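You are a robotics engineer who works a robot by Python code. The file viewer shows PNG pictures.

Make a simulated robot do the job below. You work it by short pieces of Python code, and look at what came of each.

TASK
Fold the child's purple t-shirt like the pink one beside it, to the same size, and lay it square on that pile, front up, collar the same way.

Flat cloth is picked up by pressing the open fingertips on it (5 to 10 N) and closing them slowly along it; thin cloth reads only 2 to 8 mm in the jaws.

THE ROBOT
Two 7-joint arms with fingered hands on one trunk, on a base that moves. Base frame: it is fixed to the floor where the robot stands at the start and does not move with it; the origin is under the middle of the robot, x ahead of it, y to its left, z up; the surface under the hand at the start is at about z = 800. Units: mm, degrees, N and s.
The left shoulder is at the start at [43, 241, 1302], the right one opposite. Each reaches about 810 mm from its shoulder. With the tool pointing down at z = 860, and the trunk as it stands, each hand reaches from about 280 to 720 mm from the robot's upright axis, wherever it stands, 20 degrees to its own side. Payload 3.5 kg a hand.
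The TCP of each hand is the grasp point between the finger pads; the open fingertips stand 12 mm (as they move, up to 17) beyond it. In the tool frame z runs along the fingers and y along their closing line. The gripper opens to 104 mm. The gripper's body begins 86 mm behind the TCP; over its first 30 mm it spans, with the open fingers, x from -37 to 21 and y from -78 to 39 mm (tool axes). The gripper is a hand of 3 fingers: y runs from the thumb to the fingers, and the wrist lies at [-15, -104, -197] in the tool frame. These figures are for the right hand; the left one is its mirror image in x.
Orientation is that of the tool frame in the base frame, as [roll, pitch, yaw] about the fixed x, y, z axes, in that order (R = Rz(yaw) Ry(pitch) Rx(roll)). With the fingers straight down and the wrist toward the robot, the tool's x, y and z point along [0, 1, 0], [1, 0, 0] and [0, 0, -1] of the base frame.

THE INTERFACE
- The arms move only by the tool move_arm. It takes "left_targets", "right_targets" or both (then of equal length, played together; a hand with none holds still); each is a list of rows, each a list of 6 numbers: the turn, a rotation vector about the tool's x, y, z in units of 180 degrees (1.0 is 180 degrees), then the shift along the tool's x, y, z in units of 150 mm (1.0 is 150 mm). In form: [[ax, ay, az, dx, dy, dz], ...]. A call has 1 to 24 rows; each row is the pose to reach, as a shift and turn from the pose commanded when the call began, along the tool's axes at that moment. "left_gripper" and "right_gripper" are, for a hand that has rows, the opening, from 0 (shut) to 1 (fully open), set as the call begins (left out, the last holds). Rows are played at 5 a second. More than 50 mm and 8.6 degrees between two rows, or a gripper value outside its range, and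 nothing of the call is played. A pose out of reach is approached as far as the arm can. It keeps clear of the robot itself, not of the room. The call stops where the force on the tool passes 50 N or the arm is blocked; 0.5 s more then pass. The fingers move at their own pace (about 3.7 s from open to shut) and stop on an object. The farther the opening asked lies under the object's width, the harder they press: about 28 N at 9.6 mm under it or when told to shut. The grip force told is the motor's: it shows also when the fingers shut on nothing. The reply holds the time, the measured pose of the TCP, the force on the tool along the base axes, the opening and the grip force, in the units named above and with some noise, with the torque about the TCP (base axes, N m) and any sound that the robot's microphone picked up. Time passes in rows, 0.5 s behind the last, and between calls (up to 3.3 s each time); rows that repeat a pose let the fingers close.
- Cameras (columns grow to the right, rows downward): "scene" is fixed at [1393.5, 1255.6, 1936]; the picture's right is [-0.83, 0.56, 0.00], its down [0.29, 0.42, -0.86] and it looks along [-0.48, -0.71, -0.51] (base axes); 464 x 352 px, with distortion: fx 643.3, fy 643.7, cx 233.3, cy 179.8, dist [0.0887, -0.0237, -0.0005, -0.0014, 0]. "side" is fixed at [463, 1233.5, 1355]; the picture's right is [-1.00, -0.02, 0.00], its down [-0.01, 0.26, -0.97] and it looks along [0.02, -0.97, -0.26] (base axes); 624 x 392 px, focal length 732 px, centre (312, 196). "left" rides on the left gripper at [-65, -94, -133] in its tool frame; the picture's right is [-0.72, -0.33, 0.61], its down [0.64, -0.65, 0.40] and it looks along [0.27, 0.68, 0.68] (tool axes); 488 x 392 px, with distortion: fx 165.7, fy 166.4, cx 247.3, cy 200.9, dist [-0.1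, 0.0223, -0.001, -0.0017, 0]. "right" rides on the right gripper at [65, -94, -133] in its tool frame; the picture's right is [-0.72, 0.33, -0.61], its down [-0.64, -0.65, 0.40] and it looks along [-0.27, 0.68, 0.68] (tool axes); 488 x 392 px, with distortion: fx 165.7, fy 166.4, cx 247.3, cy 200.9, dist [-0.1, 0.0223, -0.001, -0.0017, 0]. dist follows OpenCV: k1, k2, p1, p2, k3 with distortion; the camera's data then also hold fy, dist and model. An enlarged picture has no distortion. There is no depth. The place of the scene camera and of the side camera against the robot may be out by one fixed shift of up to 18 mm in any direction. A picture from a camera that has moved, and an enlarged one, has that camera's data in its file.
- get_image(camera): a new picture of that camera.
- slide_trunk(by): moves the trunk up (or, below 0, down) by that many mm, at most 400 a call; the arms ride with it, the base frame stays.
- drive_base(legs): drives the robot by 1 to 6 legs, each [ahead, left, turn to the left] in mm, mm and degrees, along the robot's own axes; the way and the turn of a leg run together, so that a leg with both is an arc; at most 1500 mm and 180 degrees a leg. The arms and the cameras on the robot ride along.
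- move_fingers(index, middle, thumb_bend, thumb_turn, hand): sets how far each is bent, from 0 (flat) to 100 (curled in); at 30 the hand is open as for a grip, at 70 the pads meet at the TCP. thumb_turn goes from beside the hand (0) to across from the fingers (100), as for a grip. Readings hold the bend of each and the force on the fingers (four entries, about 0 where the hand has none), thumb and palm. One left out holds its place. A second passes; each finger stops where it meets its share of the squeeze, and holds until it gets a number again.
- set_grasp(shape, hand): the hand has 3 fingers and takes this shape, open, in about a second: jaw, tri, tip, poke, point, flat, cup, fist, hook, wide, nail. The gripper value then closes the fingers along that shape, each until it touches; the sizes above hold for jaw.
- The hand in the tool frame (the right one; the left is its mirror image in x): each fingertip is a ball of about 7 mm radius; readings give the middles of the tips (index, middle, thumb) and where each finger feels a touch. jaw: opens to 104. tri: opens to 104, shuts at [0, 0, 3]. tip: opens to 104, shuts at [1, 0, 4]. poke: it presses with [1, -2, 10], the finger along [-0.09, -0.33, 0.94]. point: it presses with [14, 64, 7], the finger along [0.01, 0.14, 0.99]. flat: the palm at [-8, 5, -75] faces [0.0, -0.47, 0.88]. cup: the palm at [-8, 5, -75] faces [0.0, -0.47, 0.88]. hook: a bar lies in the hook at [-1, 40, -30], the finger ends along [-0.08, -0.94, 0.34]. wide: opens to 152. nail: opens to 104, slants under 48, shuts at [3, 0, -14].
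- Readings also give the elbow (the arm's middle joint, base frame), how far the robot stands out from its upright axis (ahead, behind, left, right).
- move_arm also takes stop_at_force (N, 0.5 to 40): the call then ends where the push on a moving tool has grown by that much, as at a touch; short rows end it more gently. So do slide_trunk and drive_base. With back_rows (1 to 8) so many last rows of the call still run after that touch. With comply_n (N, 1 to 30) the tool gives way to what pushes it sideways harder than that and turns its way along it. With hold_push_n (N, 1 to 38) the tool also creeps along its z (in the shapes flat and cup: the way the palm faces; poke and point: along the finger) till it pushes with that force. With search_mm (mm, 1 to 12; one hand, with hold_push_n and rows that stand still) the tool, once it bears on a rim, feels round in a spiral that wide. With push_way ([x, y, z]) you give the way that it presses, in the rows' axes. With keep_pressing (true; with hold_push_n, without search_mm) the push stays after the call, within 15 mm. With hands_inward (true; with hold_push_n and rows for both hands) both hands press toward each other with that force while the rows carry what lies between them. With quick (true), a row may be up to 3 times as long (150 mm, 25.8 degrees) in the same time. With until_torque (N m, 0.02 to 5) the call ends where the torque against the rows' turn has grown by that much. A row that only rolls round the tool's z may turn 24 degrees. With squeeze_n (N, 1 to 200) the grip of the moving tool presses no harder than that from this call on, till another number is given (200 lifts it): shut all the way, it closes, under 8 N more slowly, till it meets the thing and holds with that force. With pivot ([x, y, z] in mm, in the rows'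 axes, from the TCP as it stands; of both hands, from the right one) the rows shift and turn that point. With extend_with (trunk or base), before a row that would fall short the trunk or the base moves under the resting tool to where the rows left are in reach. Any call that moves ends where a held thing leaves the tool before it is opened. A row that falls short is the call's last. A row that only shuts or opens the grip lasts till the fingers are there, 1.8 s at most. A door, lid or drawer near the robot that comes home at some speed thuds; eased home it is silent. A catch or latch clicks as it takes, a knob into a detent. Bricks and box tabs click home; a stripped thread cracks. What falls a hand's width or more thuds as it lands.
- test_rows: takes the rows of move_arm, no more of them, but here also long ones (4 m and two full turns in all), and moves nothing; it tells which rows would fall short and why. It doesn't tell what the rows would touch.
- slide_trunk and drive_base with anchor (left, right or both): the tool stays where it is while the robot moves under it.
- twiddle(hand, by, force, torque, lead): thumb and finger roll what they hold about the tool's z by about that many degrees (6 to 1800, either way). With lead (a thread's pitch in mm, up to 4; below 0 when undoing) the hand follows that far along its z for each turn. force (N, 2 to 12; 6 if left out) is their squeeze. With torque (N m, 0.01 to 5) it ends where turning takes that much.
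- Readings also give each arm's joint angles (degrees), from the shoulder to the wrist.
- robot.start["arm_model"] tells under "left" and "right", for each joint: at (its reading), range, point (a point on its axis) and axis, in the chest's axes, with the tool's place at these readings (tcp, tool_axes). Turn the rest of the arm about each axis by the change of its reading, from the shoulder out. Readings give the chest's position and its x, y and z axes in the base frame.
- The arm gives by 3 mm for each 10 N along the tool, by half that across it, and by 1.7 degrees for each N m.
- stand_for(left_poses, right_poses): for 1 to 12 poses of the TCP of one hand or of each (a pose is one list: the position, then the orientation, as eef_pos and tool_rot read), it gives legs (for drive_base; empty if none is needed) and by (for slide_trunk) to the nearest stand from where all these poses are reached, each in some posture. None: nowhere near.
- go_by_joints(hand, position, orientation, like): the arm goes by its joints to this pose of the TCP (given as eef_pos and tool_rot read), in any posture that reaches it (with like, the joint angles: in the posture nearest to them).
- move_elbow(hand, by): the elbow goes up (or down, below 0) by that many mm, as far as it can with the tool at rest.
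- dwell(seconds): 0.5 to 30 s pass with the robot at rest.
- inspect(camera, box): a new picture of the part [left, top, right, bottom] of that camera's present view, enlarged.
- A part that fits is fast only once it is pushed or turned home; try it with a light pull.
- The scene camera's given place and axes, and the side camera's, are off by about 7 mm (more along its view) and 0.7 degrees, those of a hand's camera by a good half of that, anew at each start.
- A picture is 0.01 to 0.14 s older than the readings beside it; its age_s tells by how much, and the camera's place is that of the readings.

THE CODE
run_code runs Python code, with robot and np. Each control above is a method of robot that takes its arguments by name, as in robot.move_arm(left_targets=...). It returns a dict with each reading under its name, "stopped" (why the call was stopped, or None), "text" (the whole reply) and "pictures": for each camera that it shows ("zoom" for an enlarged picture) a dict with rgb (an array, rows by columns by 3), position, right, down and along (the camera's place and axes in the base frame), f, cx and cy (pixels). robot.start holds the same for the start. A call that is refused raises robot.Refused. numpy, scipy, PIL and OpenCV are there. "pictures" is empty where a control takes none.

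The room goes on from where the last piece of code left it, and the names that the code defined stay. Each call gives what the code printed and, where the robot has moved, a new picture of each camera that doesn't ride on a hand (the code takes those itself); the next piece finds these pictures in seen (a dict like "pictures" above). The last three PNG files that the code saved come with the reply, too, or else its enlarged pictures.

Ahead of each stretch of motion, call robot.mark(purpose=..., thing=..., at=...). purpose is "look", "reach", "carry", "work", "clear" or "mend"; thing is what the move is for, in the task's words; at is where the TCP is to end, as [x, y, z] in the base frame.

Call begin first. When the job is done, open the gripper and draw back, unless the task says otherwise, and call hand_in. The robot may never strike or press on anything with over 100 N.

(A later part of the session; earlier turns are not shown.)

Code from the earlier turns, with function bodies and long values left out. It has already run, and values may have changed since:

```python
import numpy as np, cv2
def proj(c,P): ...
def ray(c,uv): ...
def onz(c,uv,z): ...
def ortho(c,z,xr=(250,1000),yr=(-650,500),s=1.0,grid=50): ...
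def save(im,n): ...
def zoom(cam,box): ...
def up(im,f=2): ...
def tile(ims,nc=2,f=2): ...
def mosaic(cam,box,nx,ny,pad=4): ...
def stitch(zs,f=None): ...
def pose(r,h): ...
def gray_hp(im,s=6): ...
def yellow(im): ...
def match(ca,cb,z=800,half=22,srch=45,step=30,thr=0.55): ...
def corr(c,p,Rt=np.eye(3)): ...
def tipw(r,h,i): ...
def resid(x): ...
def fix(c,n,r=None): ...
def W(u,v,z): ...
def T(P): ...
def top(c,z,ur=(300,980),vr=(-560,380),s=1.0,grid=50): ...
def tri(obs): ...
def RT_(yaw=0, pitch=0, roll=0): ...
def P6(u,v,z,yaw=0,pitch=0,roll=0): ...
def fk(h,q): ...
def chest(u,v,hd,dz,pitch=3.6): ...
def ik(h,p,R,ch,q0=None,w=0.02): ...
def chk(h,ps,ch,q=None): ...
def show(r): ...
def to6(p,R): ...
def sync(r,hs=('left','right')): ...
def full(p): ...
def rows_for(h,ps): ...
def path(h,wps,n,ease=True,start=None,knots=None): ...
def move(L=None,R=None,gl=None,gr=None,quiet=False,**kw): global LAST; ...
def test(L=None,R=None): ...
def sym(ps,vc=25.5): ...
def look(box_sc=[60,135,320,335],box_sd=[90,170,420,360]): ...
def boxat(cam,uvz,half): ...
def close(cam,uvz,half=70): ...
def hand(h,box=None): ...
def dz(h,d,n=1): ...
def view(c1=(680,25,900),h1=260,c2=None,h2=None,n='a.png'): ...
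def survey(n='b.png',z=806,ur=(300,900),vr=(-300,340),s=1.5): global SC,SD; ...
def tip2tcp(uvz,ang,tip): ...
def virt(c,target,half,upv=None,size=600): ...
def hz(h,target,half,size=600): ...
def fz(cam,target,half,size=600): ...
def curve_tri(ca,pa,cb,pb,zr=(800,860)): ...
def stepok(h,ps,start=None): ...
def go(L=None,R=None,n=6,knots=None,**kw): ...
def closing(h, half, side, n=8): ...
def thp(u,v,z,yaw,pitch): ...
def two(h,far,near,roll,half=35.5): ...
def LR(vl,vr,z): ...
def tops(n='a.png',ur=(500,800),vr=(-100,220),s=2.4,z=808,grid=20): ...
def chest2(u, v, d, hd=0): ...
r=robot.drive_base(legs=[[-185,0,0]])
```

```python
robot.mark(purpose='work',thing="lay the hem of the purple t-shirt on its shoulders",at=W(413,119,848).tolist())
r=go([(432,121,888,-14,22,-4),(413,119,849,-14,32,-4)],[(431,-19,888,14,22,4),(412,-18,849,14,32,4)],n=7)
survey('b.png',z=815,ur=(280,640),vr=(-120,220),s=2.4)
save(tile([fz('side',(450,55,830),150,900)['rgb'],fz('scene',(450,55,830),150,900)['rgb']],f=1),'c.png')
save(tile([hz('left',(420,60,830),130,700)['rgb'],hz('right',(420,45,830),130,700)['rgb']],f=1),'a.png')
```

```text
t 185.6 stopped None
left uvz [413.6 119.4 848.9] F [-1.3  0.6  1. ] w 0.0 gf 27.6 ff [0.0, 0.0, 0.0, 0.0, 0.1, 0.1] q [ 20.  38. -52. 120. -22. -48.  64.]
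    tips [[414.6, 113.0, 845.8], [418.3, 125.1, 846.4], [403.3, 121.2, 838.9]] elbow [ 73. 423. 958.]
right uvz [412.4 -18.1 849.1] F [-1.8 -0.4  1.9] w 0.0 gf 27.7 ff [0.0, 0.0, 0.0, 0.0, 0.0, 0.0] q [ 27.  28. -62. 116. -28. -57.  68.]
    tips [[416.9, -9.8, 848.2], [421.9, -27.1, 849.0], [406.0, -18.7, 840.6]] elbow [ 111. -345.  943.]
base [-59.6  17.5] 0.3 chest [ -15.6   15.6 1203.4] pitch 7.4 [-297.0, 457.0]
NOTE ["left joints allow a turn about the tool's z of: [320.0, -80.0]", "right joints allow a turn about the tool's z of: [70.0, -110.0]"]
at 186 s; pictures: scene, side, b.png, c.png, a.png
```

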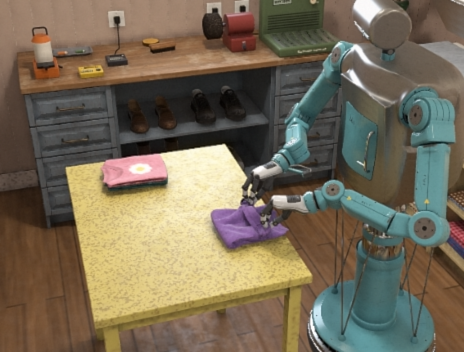

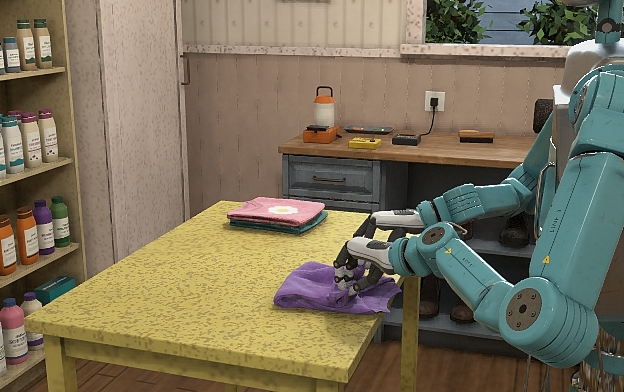

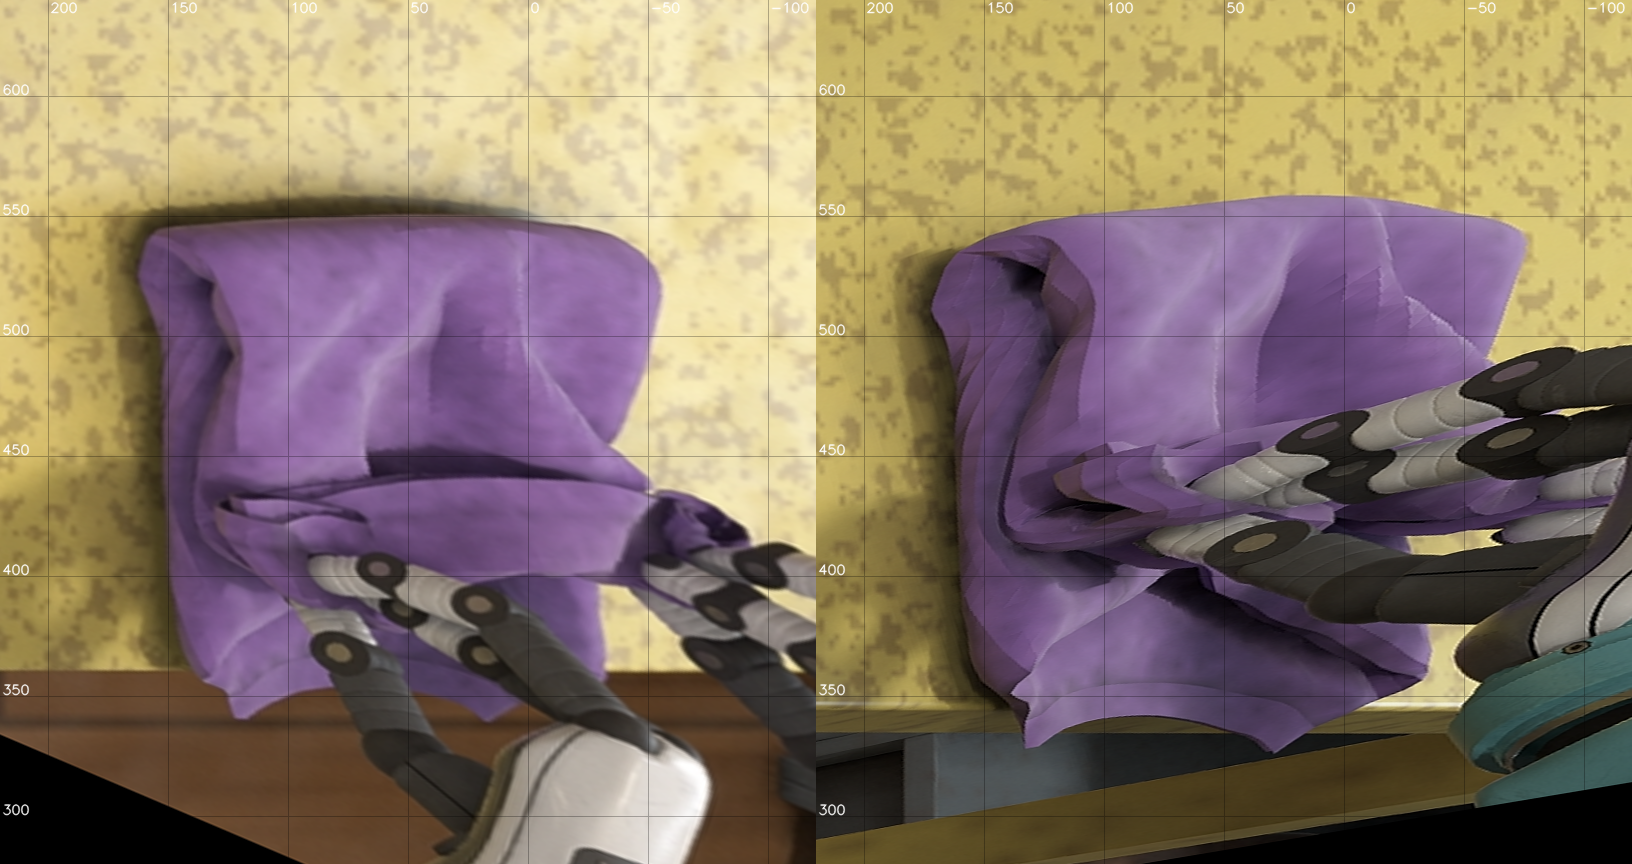

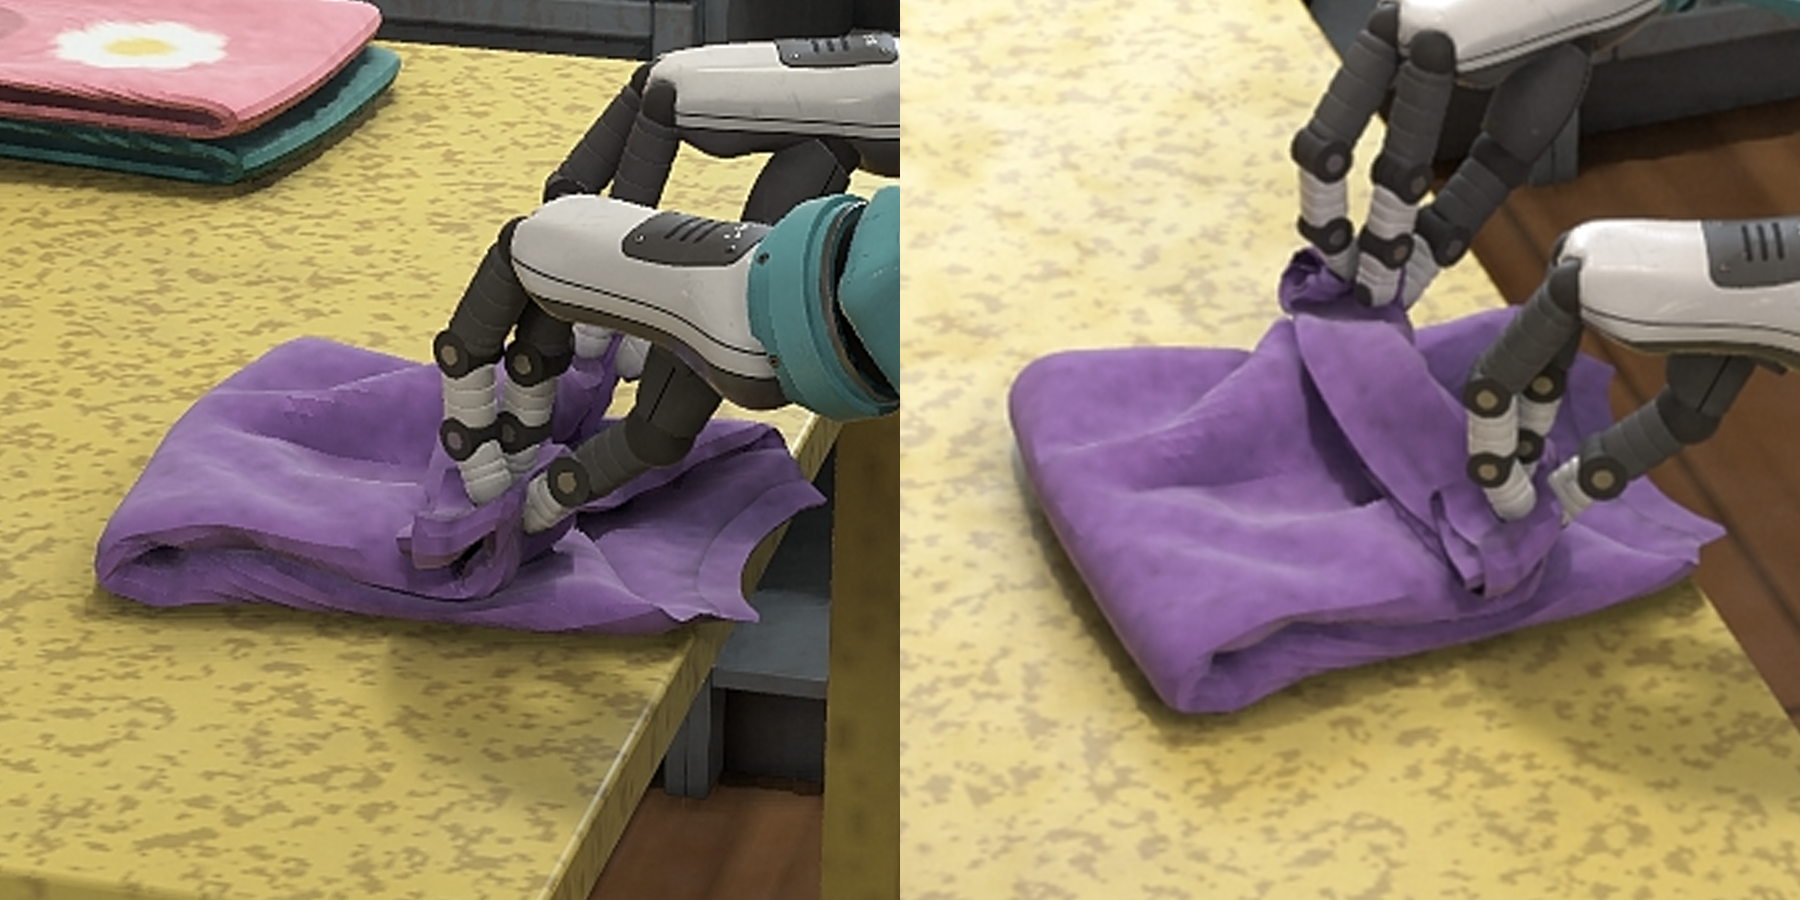

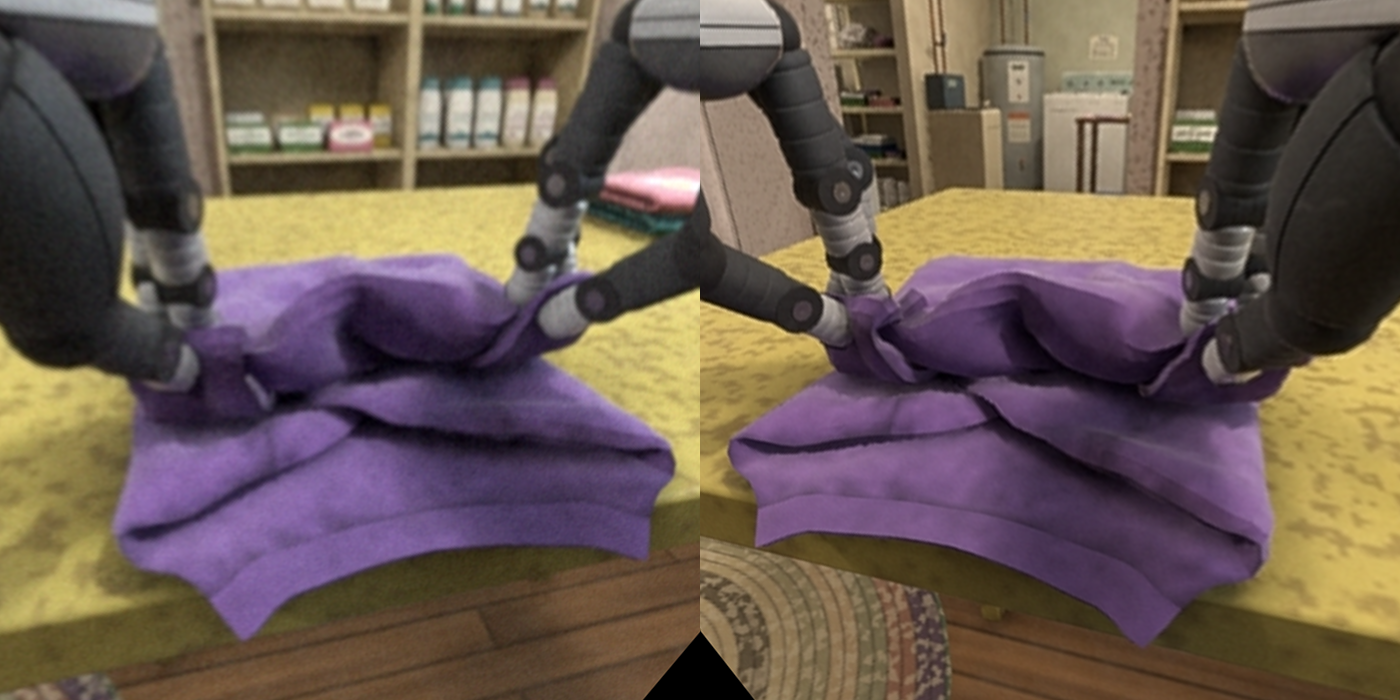

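```python
robot.mark(purpose='work',thing="release the hem and turn its end flat",at=W(434,117,878).tolist())
r=go([(411,119,856,-14,25,-4),(434,115,879,-12,6,-4)],[(410,-18,856,14,25,4),(434,-11,879,12,6,4)],n=10,knots=[0,0.38,1],gl=0.55,gr=0.55)
survey('b.png',z=830,ur=(280,640),vr=(-120,220),s=2.4)
save(tile([fz('side',(450,55,830),150,900)['rgb'],fz('scene',(450,55,830),150,900)['rgb']],f=1),'c.png')
tops('a.png',ur=(300,600),vr=(-100,200),s=2.4,z=835)
```

```text
t 188.1 stopped None
left uvz [434.6 115.  878.7] F [-0.5  0.8  0.5] w 56.1 gf 0.1 ff [0.0, 0.0, 0.0, 0.1, 0.1, 0.0] q [ 43.  32. -53. 116.  20. -76.  50.]
    tips [[467.9, 101.8, 878.1], [472.0, 118.6, 877.8], [398.2, 122.3, 872.1]] elbow [171. 397. 993.]
right uvz [434.6 -10.9 879.4] F [-2.3  0.   0. ] w 57.4 gf 0.1 ff [0.0, 0.0, 0.0, 0.1, 0.1, 0.0] q [ 45.  20. -57. 111.  13. -82.  52.]
    tips [[468.4, 2.7, 879.1], [472.5, -13.5, 879.2], [399.7, -18.2, 872.6]] elbow [ 197. -303.  980.]
base [-59.6  17.5] 0.3 chest [ -15.8   15.6 1203.9] pitch 7.4 [-297.0, 457.0]
NOTE ["left joints allow a turn about the tool's z of: [210.0, -70.0]", "right joints allow a turn about the tool's z of: [60.0, -210.0]"]
at 188 s; pictures: scene, side, b.png, c.png, a.png
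```

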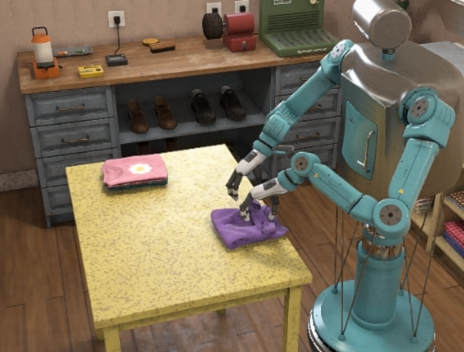

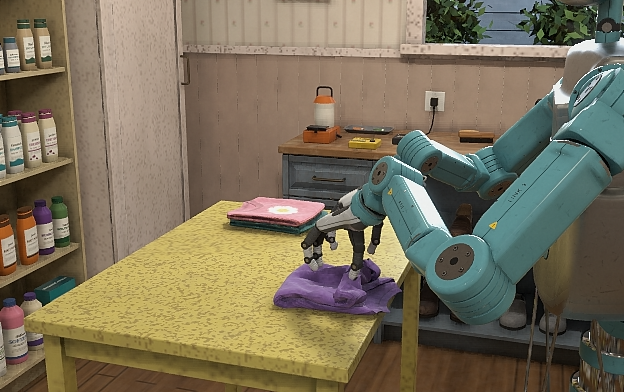

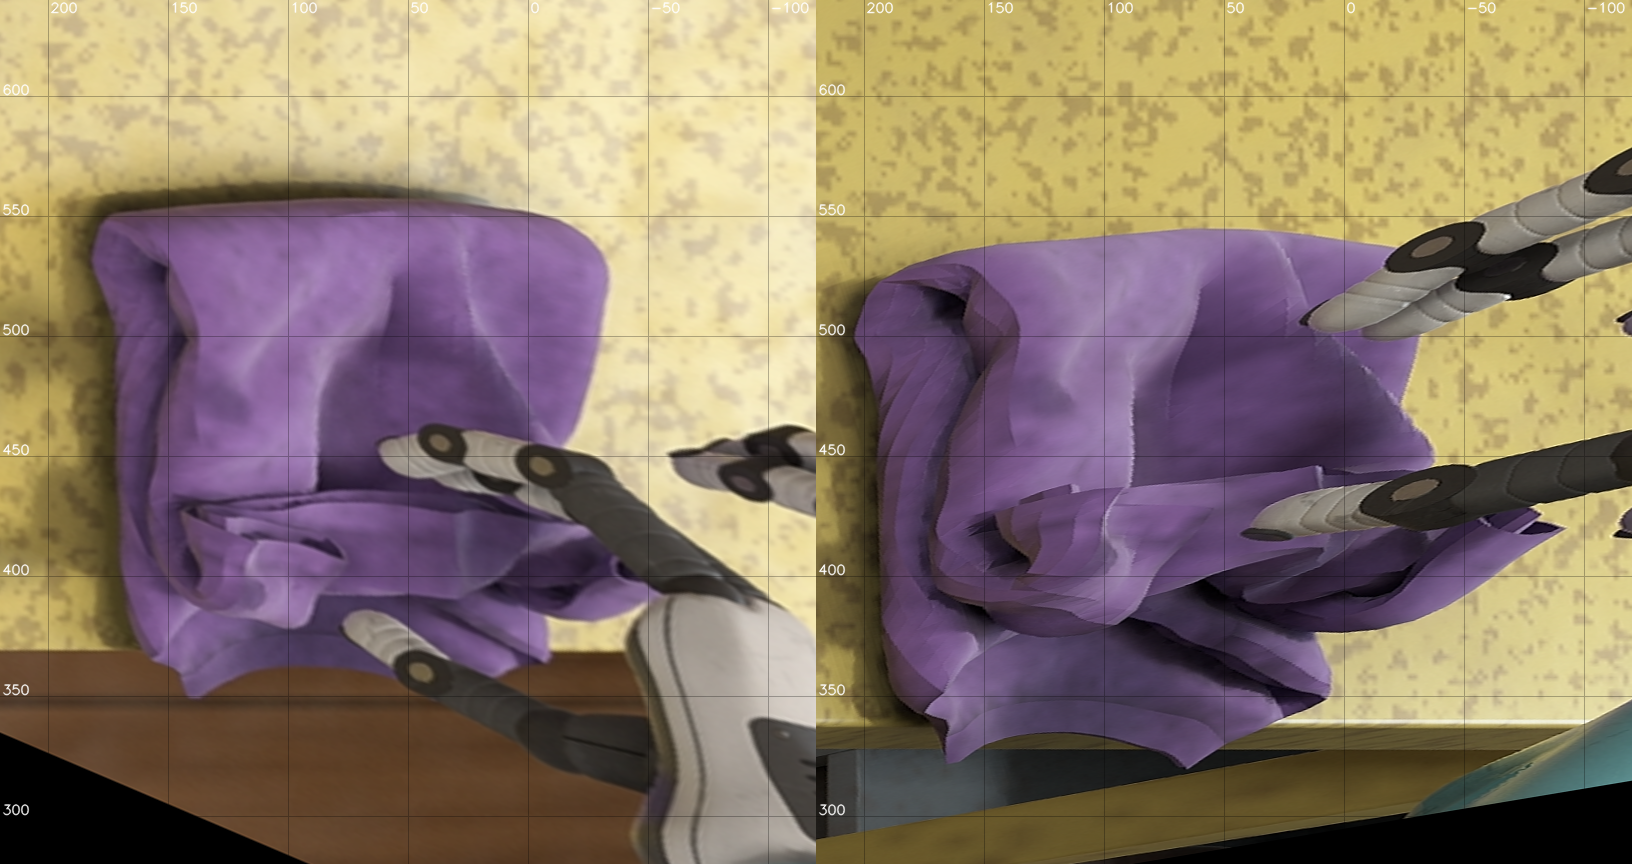

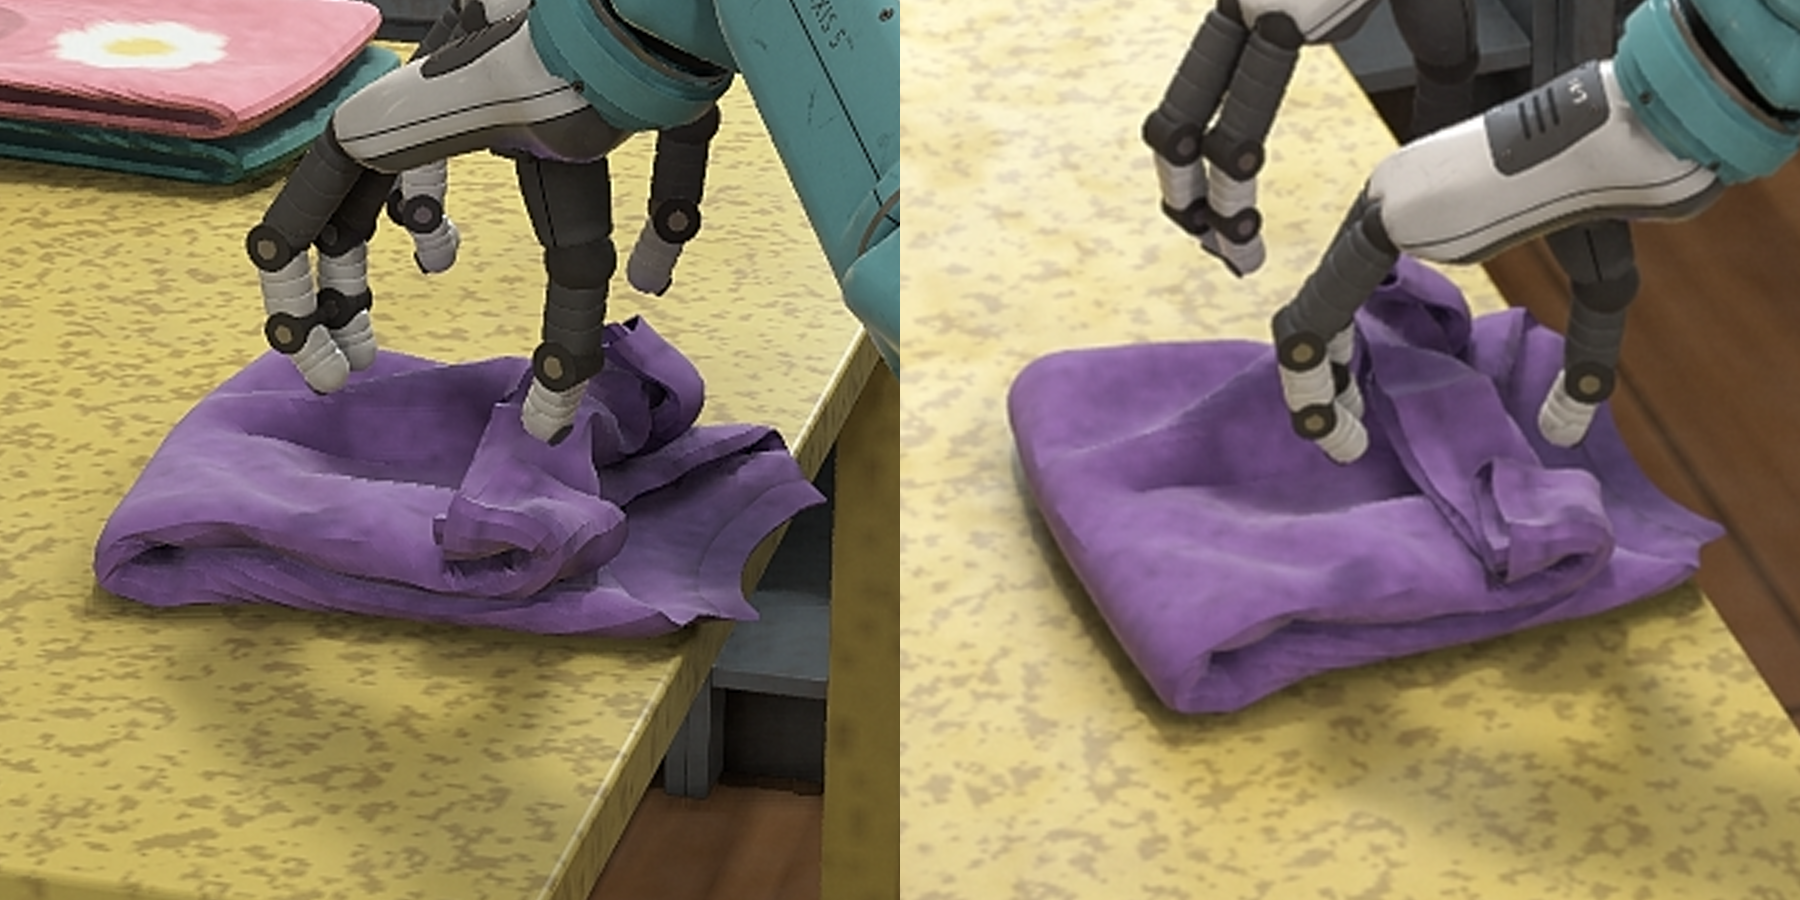

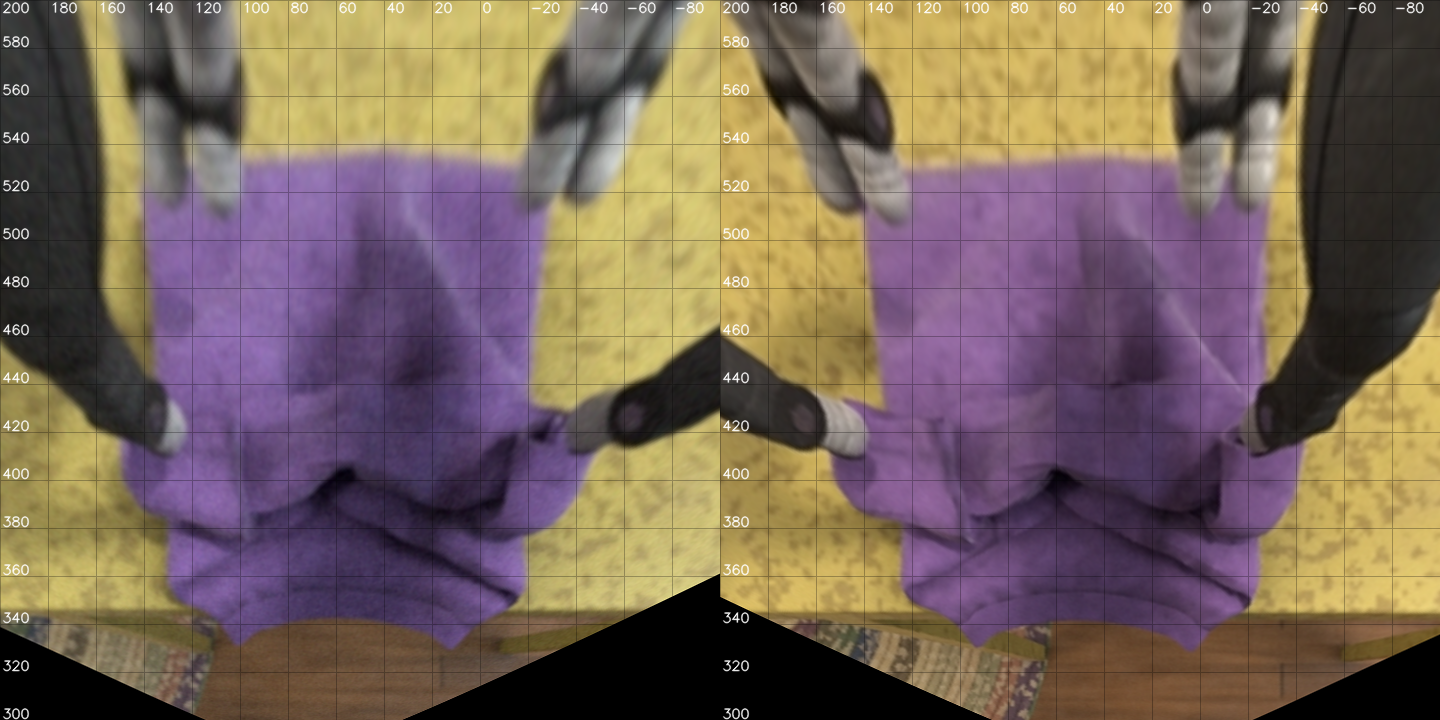

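```python
from scipy.ndimage import gaussian_filter, uniform_filter
def hzc(h,target,half):
    c=hand(h); P=W(*target); uv=proj(c,P); s=1.35*half*c['f']/np.linalg.norm(P-c['position'])
    box=[int(np.clip(uv[0]-s*1.25,0,470)),int(np.clip(uv[1]-s,0,375)),int(np.clip(uv[0]+s*1.25,15,488)),int(np.clip(uv[1]+s,15,392))]
    return hand(h,box)
def sweep(cams,ur,vr,zs,s=1.0,win=15,sig=6):
    S=[]
    for z in zs:
        ims=[]
        for c in cams:
            g=top(c,z,ur,vr,s*2,0).astype(np.float32).mean(2); g=cv2.resize(g,None,fx=.5,fy=.5,interpolation=cv2.INTER_AREA)
            g=np.log(g+10); g=gaussian_filter(g,0.8)-gaussian_filter(g,sig); g/=np.sqrt(uniform_filter(g*g,win)+1e-5); ims.append(g)
        sc=0;k=0
        for i in range(len(ims)):
            for j in range(i): sc=sc+uniform_filter(ims[i]*ims[j],win); k+=1
        S.append(sc/k)
    S=np.array(S); return np.array(zs)[S.argmax(0)],S.max(0)
def ptab(Z,C,ur,vr,us,vs,th=0.4):
    print('     '+' '.join('%4d'%v for v in vs))
    for u in us: print('%4d '%u+' '.join(('%4d'%Z[int(ur[1]-u),int(vr[1]-v)] if C[int(ur[1]-u),int(vr[1]-v)]>th else '   .') for v in vs))
cl=hzc('left',(440,55,830),110); cr=hzc('right',(440,55,830),110)
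ur=(320,560); vr=(-60,170)
Z,C=sweep([cl,cr],ur,vr,np.arange(798,872,1.0))
ptab(Z,C,ur,vr,range(540,330,-10),range(150,-50,-10))
save(tile([virt(cl,(430,55,830),120,size=800)['rgb'],virt(cr,(430,55,830),120,size=800)['rgb']],f=1),'a.png')
```

```text
150  140  130  120  110  100   90   80   70   60   50   40   30   20   10    0  -10  -20  -30  -40
 540  865    .  851  853    .    .  829  827  829  828  829  830  828    .  847    .  856  856    .  836
 530    .  800    .  857  859    .  837  835  835  835  836  837  836  836  854  860  860  860    .  862
 520    .  804  846  849    .    .  832  834  829  828  828  844  833  835  834  833  847  834  825  868
 510  800  817  817  799  819  826  837  852  800  829  832  841  837  828  841  836  844  842  828    .
 500  809  820  823  832  833  834  832  860  829  830  828  829  838  832  826  842  829  843  832    .
 490  816  818  830  834  836  836  836  867  834  822  831  834  839  838  833  833  831  832  828    .
 480    .  867  827  829  831  835  834  828  824  821  820  815  838  840  839  835  840  832  831    .
 470    .    .  833  835  829  838  818  829  832  820  825  826  846  841  841  834  840  831  830    .
 460    .    .  829  836  835  808  821  829  829  832  831  830  837  849  843  838  835  832  830    .
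 450    .    .  842  845  832  806  833  813  822  830    .  835  831  833  848  843  840  802  864    .
 440    .    .  801  833  834  832  845  824  832  838    .    .  844  837    .  846  842  813  866  809
 430  848    .    .    .  816  836  835  837  840  841  847  835  825  848  841  835  828  822  823  811
 420  853    .  809  810  846  843  842  844  850  847  853  848  845  846  844  841  833    .  824  859
 410    .  798  811  812  847  845  843  843    .  828  799  817  850  848  822  843  845    .  861    .
 400  800  805  826  844  844  843  843  835  824  824  821  835  831  819  815  825  847  839  858    .
 390  804  812  823  820  846  847  812  813  808  821  823  816  831  829  814  819  838  811  800    .
 380  805  816  819  821  837  836  806  811  806  807  821  819  820  817  814  823  821  811  811  811
 370    .    .  807  812  841  807  812  805  798  836  798  809  827  822  816  818  836  820  814    .
 360  870  870  807  813  805  806  809  809  804  805  810  810  813  814  807  822  816  819  856  856
 350  865  864  860  814  807  808  812    .  830  848  871  824  823  810  808    .  825  847  849  853
 340    .  854  857  854  854    .    .    .    .    .  871    .    .  809    .  837  839  842  844    .
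at 188 s; pictures: a.png
```

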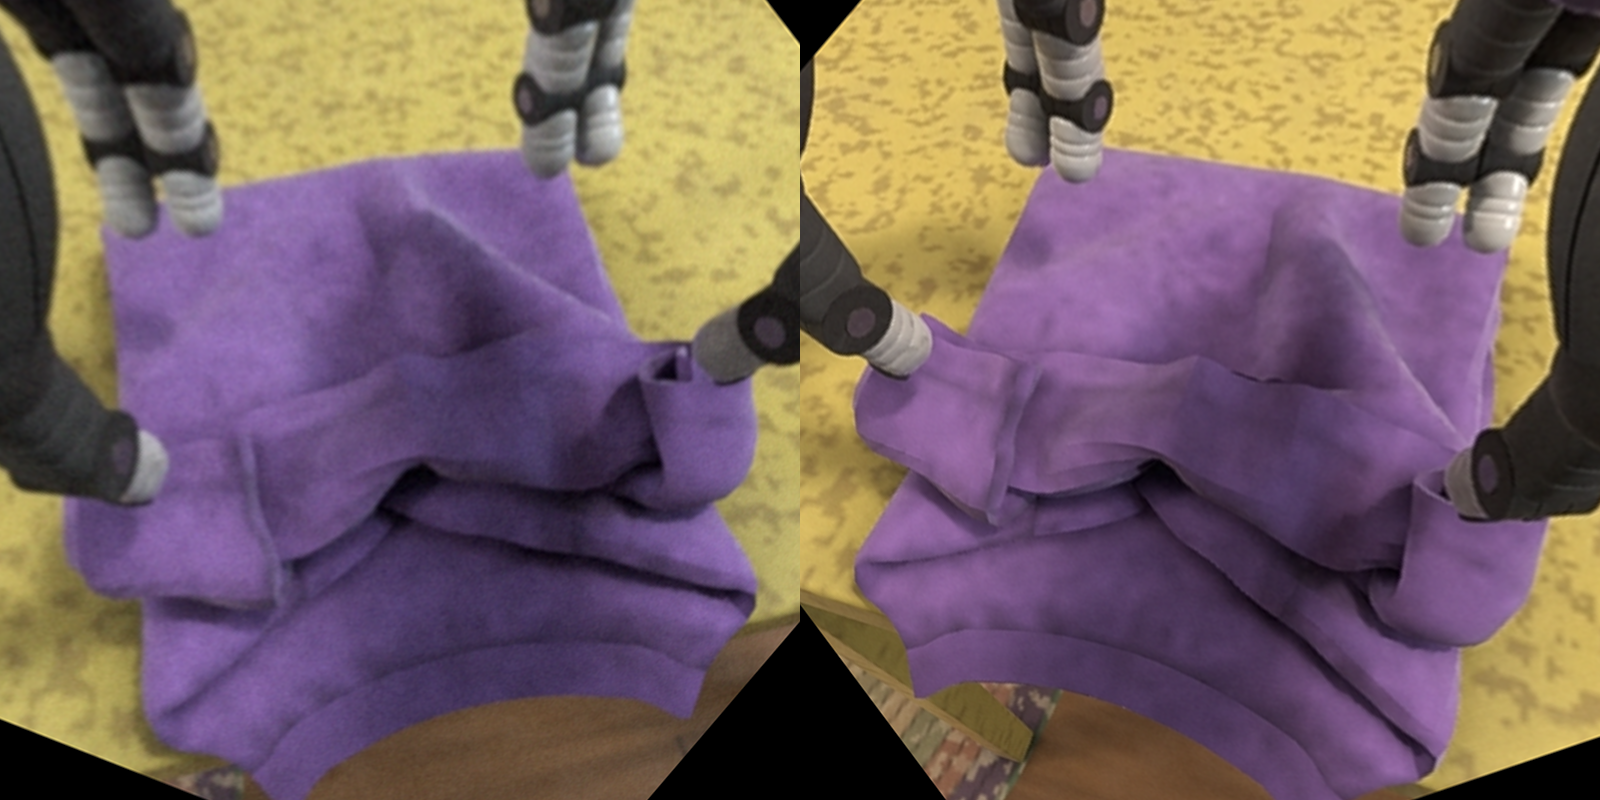

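```python
tl=(2.5,44,3.5); tr=(-2.5,44,3.5)
aL=(-12,-14,-4); aR=(12,-14,4)
Ls=[tip2tcp(p,a,tl) for p,a in [((466,112,856),(-12,-9,-4)),((448,112,840),aL),((400,112,838),aL)]]
Rs=[tip2tcp(p,a,tr) for p,a in [((468,-8,862),(12,-9,4)),((452,-10,849),aR),((400,-11,843),aR)]]
test(Ls,Rs)
robot.mark(purpose='work',thing="turn the curled hem flat",at=W(*Ls[-1][:3]).tolist())
r=go(Ls,Rs,n=11,knots=[0,0.32,0.55,1],gl=0.7,gr=0.7)
save(tile([fz('side',(430,55,830),150,900)['rgb'],fz('scene',(430,55,830),150,900)['rgb']],f=1),'c.png')
tops('a.png',ur=(280,580),vr=(-100,200),s=2.4,z=830)
```

```text
every row is in reach
left fingertips at the last pose, as now bent (base frame): [[404.0, -10.0, 840.0], [413.0, 5.0, 838.0], [346.0, 29.0, 858.0]]
right fingertips at the last pose, as now bent (base frame): [[374.0, -115.0, 845.0], [372.0, -132.0, 844.0], [303.0, -116.0, 863.0]]
t 190.7 stopped None
left uvz [359.4 118.7 851.8] F [ 0.4  0.1 -0.1] w 74.4 gf 0.0 ff [0.1, 0.0, 0.0, 0.0, 0.1, 0.0] q [ 44.  31. -55. 117.  34. -92.  51.]
    tips [[398.3, 104.0, 838.3], [401.1, 120.9, 836.8], [316.1, 127.3, 859.2]] elbow [177. 391. 993.]
right uvz [358.7 -18.1 856.8] F [-1.2 -0.3  0. ] w 71.9 gf 0.1 ff [0.0, 0.0, 0.1, 0.0, 0.0, 0.0] q [ 45.  18. -56. 112.  27. -98.  53.]
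    tips [[397.1, -3.4, 843.1], [401.1, -19.9, 841.9], [315.9, -27.2, 864.4]] elbow [ 198. -294.  976.]
base [-59.6  17.5] 0.3 chest [ -15.5   15.6 1203.2] pitch 7.4 [-297.0, 457.0]
NOTE ["left joints allow a turn about the tool's z of: [210.0, -120.0]", "right joints allow a turn about the tool's z of: [30.0, -200.0]"]
at 191 s; pictures: scene, side, c.png, a.png
```

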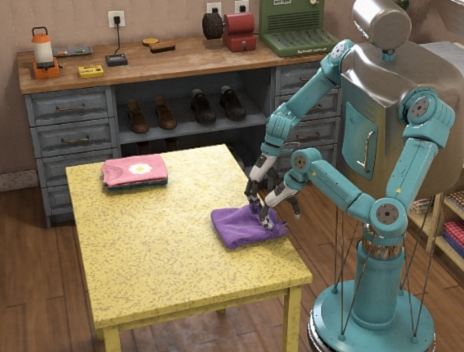

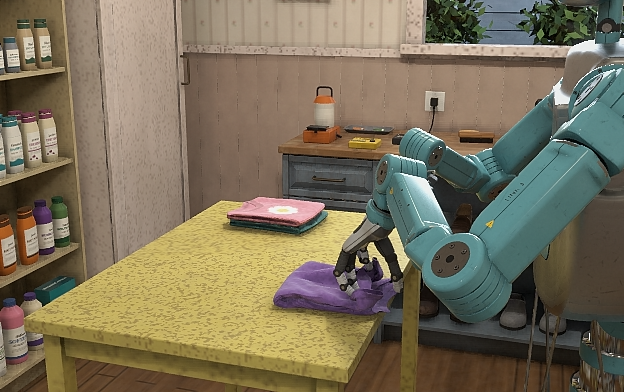

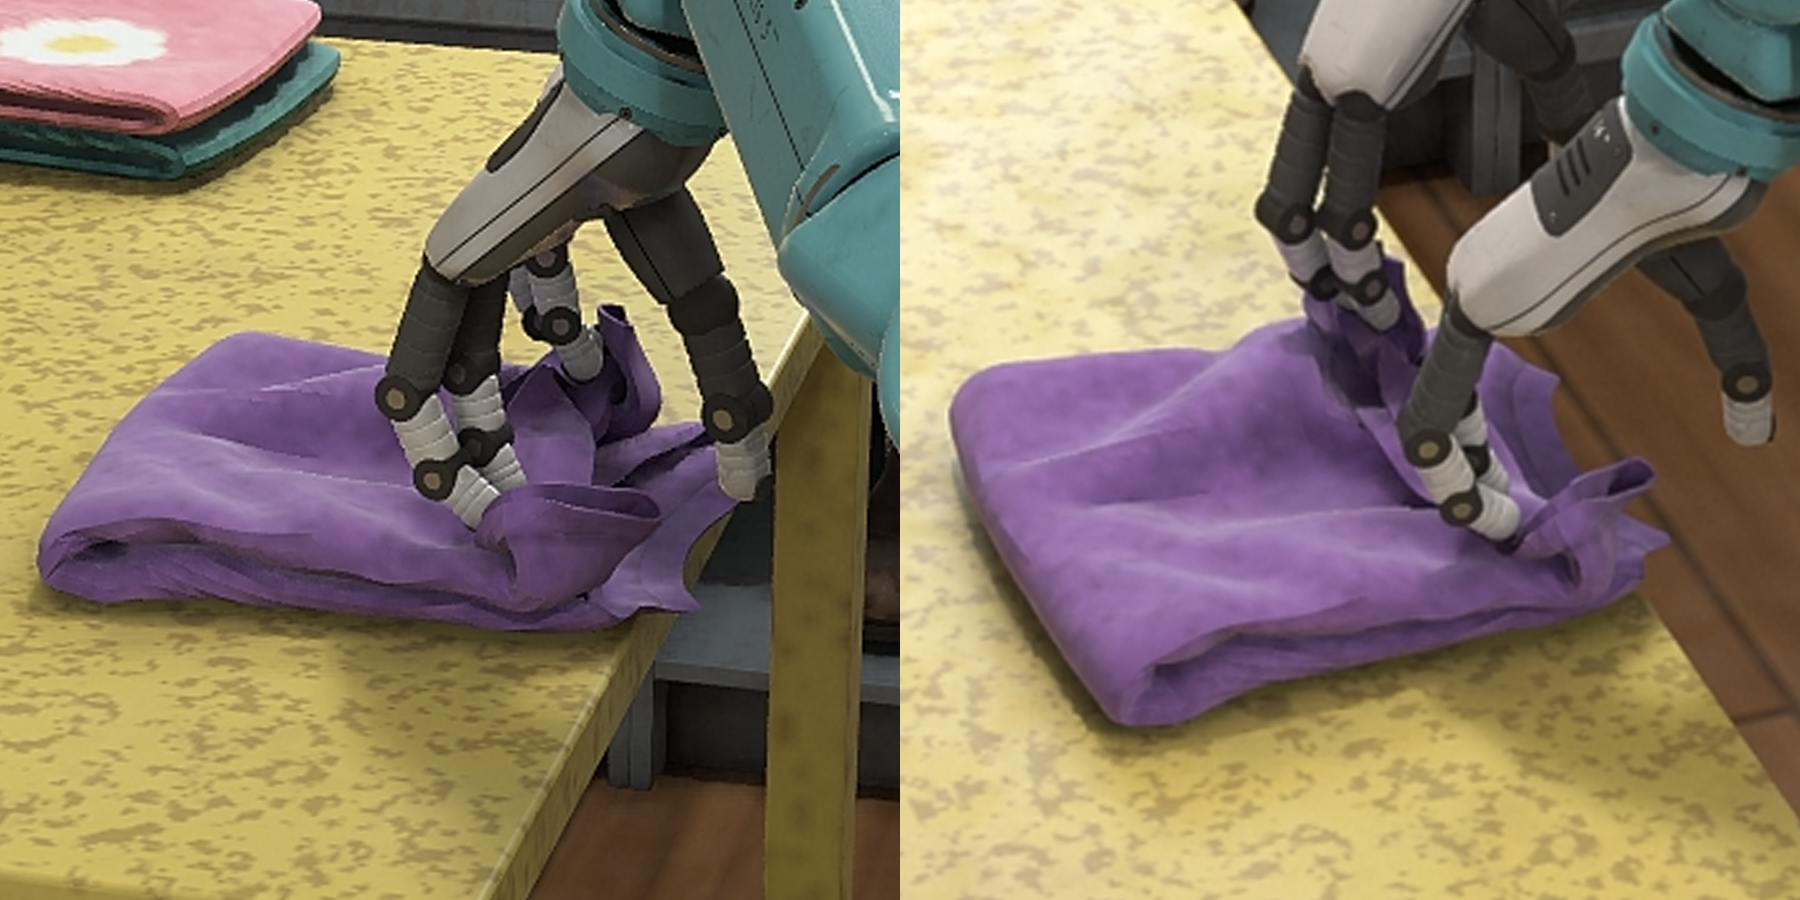

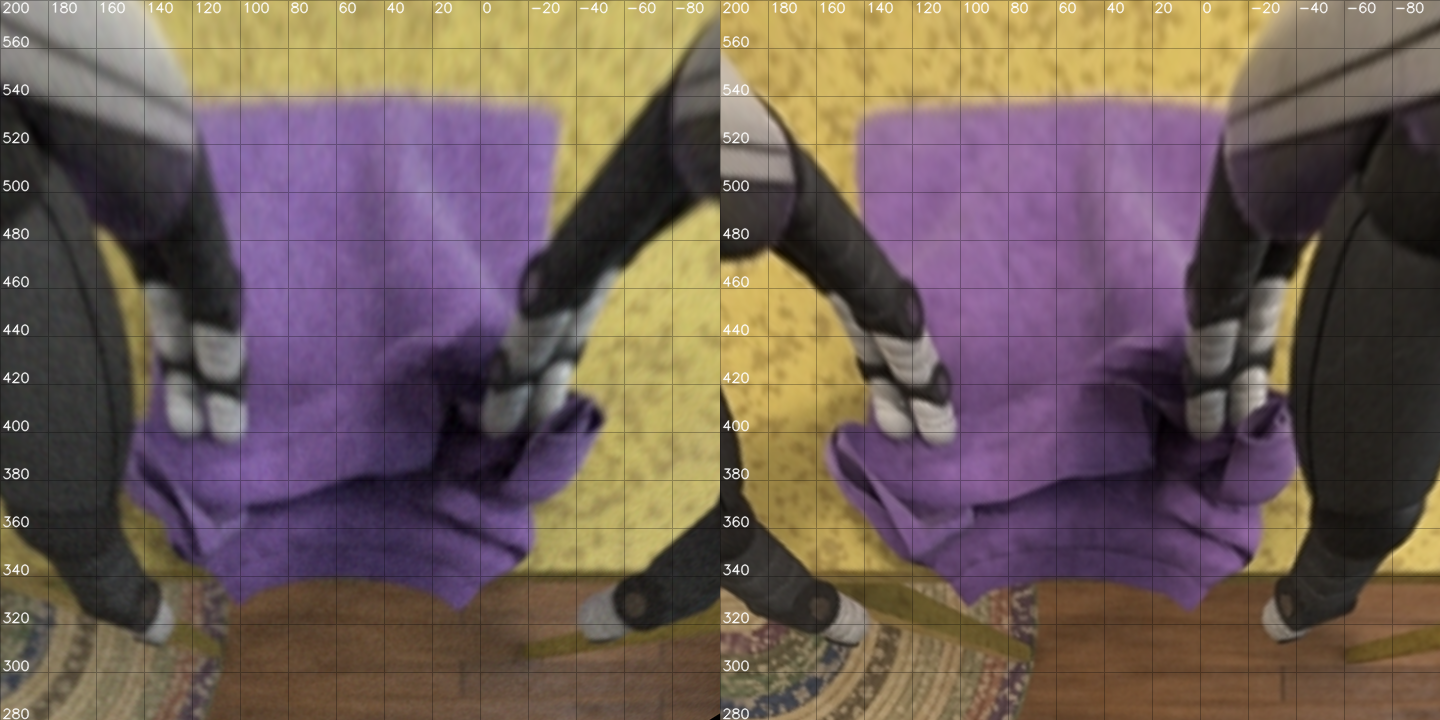

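```python
cl=hzc('left',(395,55,835),100); cr=hzc('right',(395,55,835),100)
save(tile([virt(cl,(395,55,835),115,size=900)['rgb'],virt(cr,(395,55,835),115,size=900)['rgb']],f=1),'a.png')
save(tile([fz('side',(395,70,835),80,900)['rgb'],fz('scene',(395,55,835),100,900)['rgb']],f=1),'c.png')
ur=(320,480); vr=(-60,170)
Z,C=sweep([cl,cr],ur,vr,np.arange(798,880,1.0))
ptab(Z,C,ur,vr,range(460,330,-10),range(150,-50,-10))
```

```text
150  140  130  120  110  100   90   80   70   60   50   40   30   20   10    0  -10  -20  -30  -40
 460    .    .    .  864    .  821  823  830  830  828  829  846  845  809  810    .    .  862  860    .
 450    .  871    .  837    .    .  832  827  828  821  830  832  848  821  803    .    .    .    .    .
 440    .  826  879    .  848    .  841  802  828  822  829  840  834  828  814    .    .  837  833    .
 430    .  849  833  871  855    .  814  815  820  830  827  837  833  837  825  810  818  870  803  798
 420    .    .  845  878  866  865  879  828  821  825  837  837  845  845  838  871  823  879  805  799
 410    .    .  854  879  879  877  878  832  835  836  844  834  857  856  879  879  879  879  807  803
 400    .    .  835  846  862  862  819  830  845  839  798  847  802  802  845  851  858  861    .    .
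 390    .  798  833  848  849  861  798  839  805  853  816  817  823  826  846  821  853  854  798    .
 380    .  801    .  798  829  814  816  818  824  831  818  818  841  828  823  820  838  804  798  822
 370    .    .  848  849  839  814  816  820  828  835  837  860  815  813  822  815  824  818  815  824
 360  798    .  851  850  835  860  836  840  822  811  857  812  813  810  805  818  824  820  815  803
 350  799  822  802  848  851  812  879  818  816  816  816  816  816  809  811  832  827  818  812  807
 340  803  828  844  879    .    .    .    .  815  808  804  846    .    .  811  811  810  867  834  827
at 191 s; pictures: a.png, c.png
```

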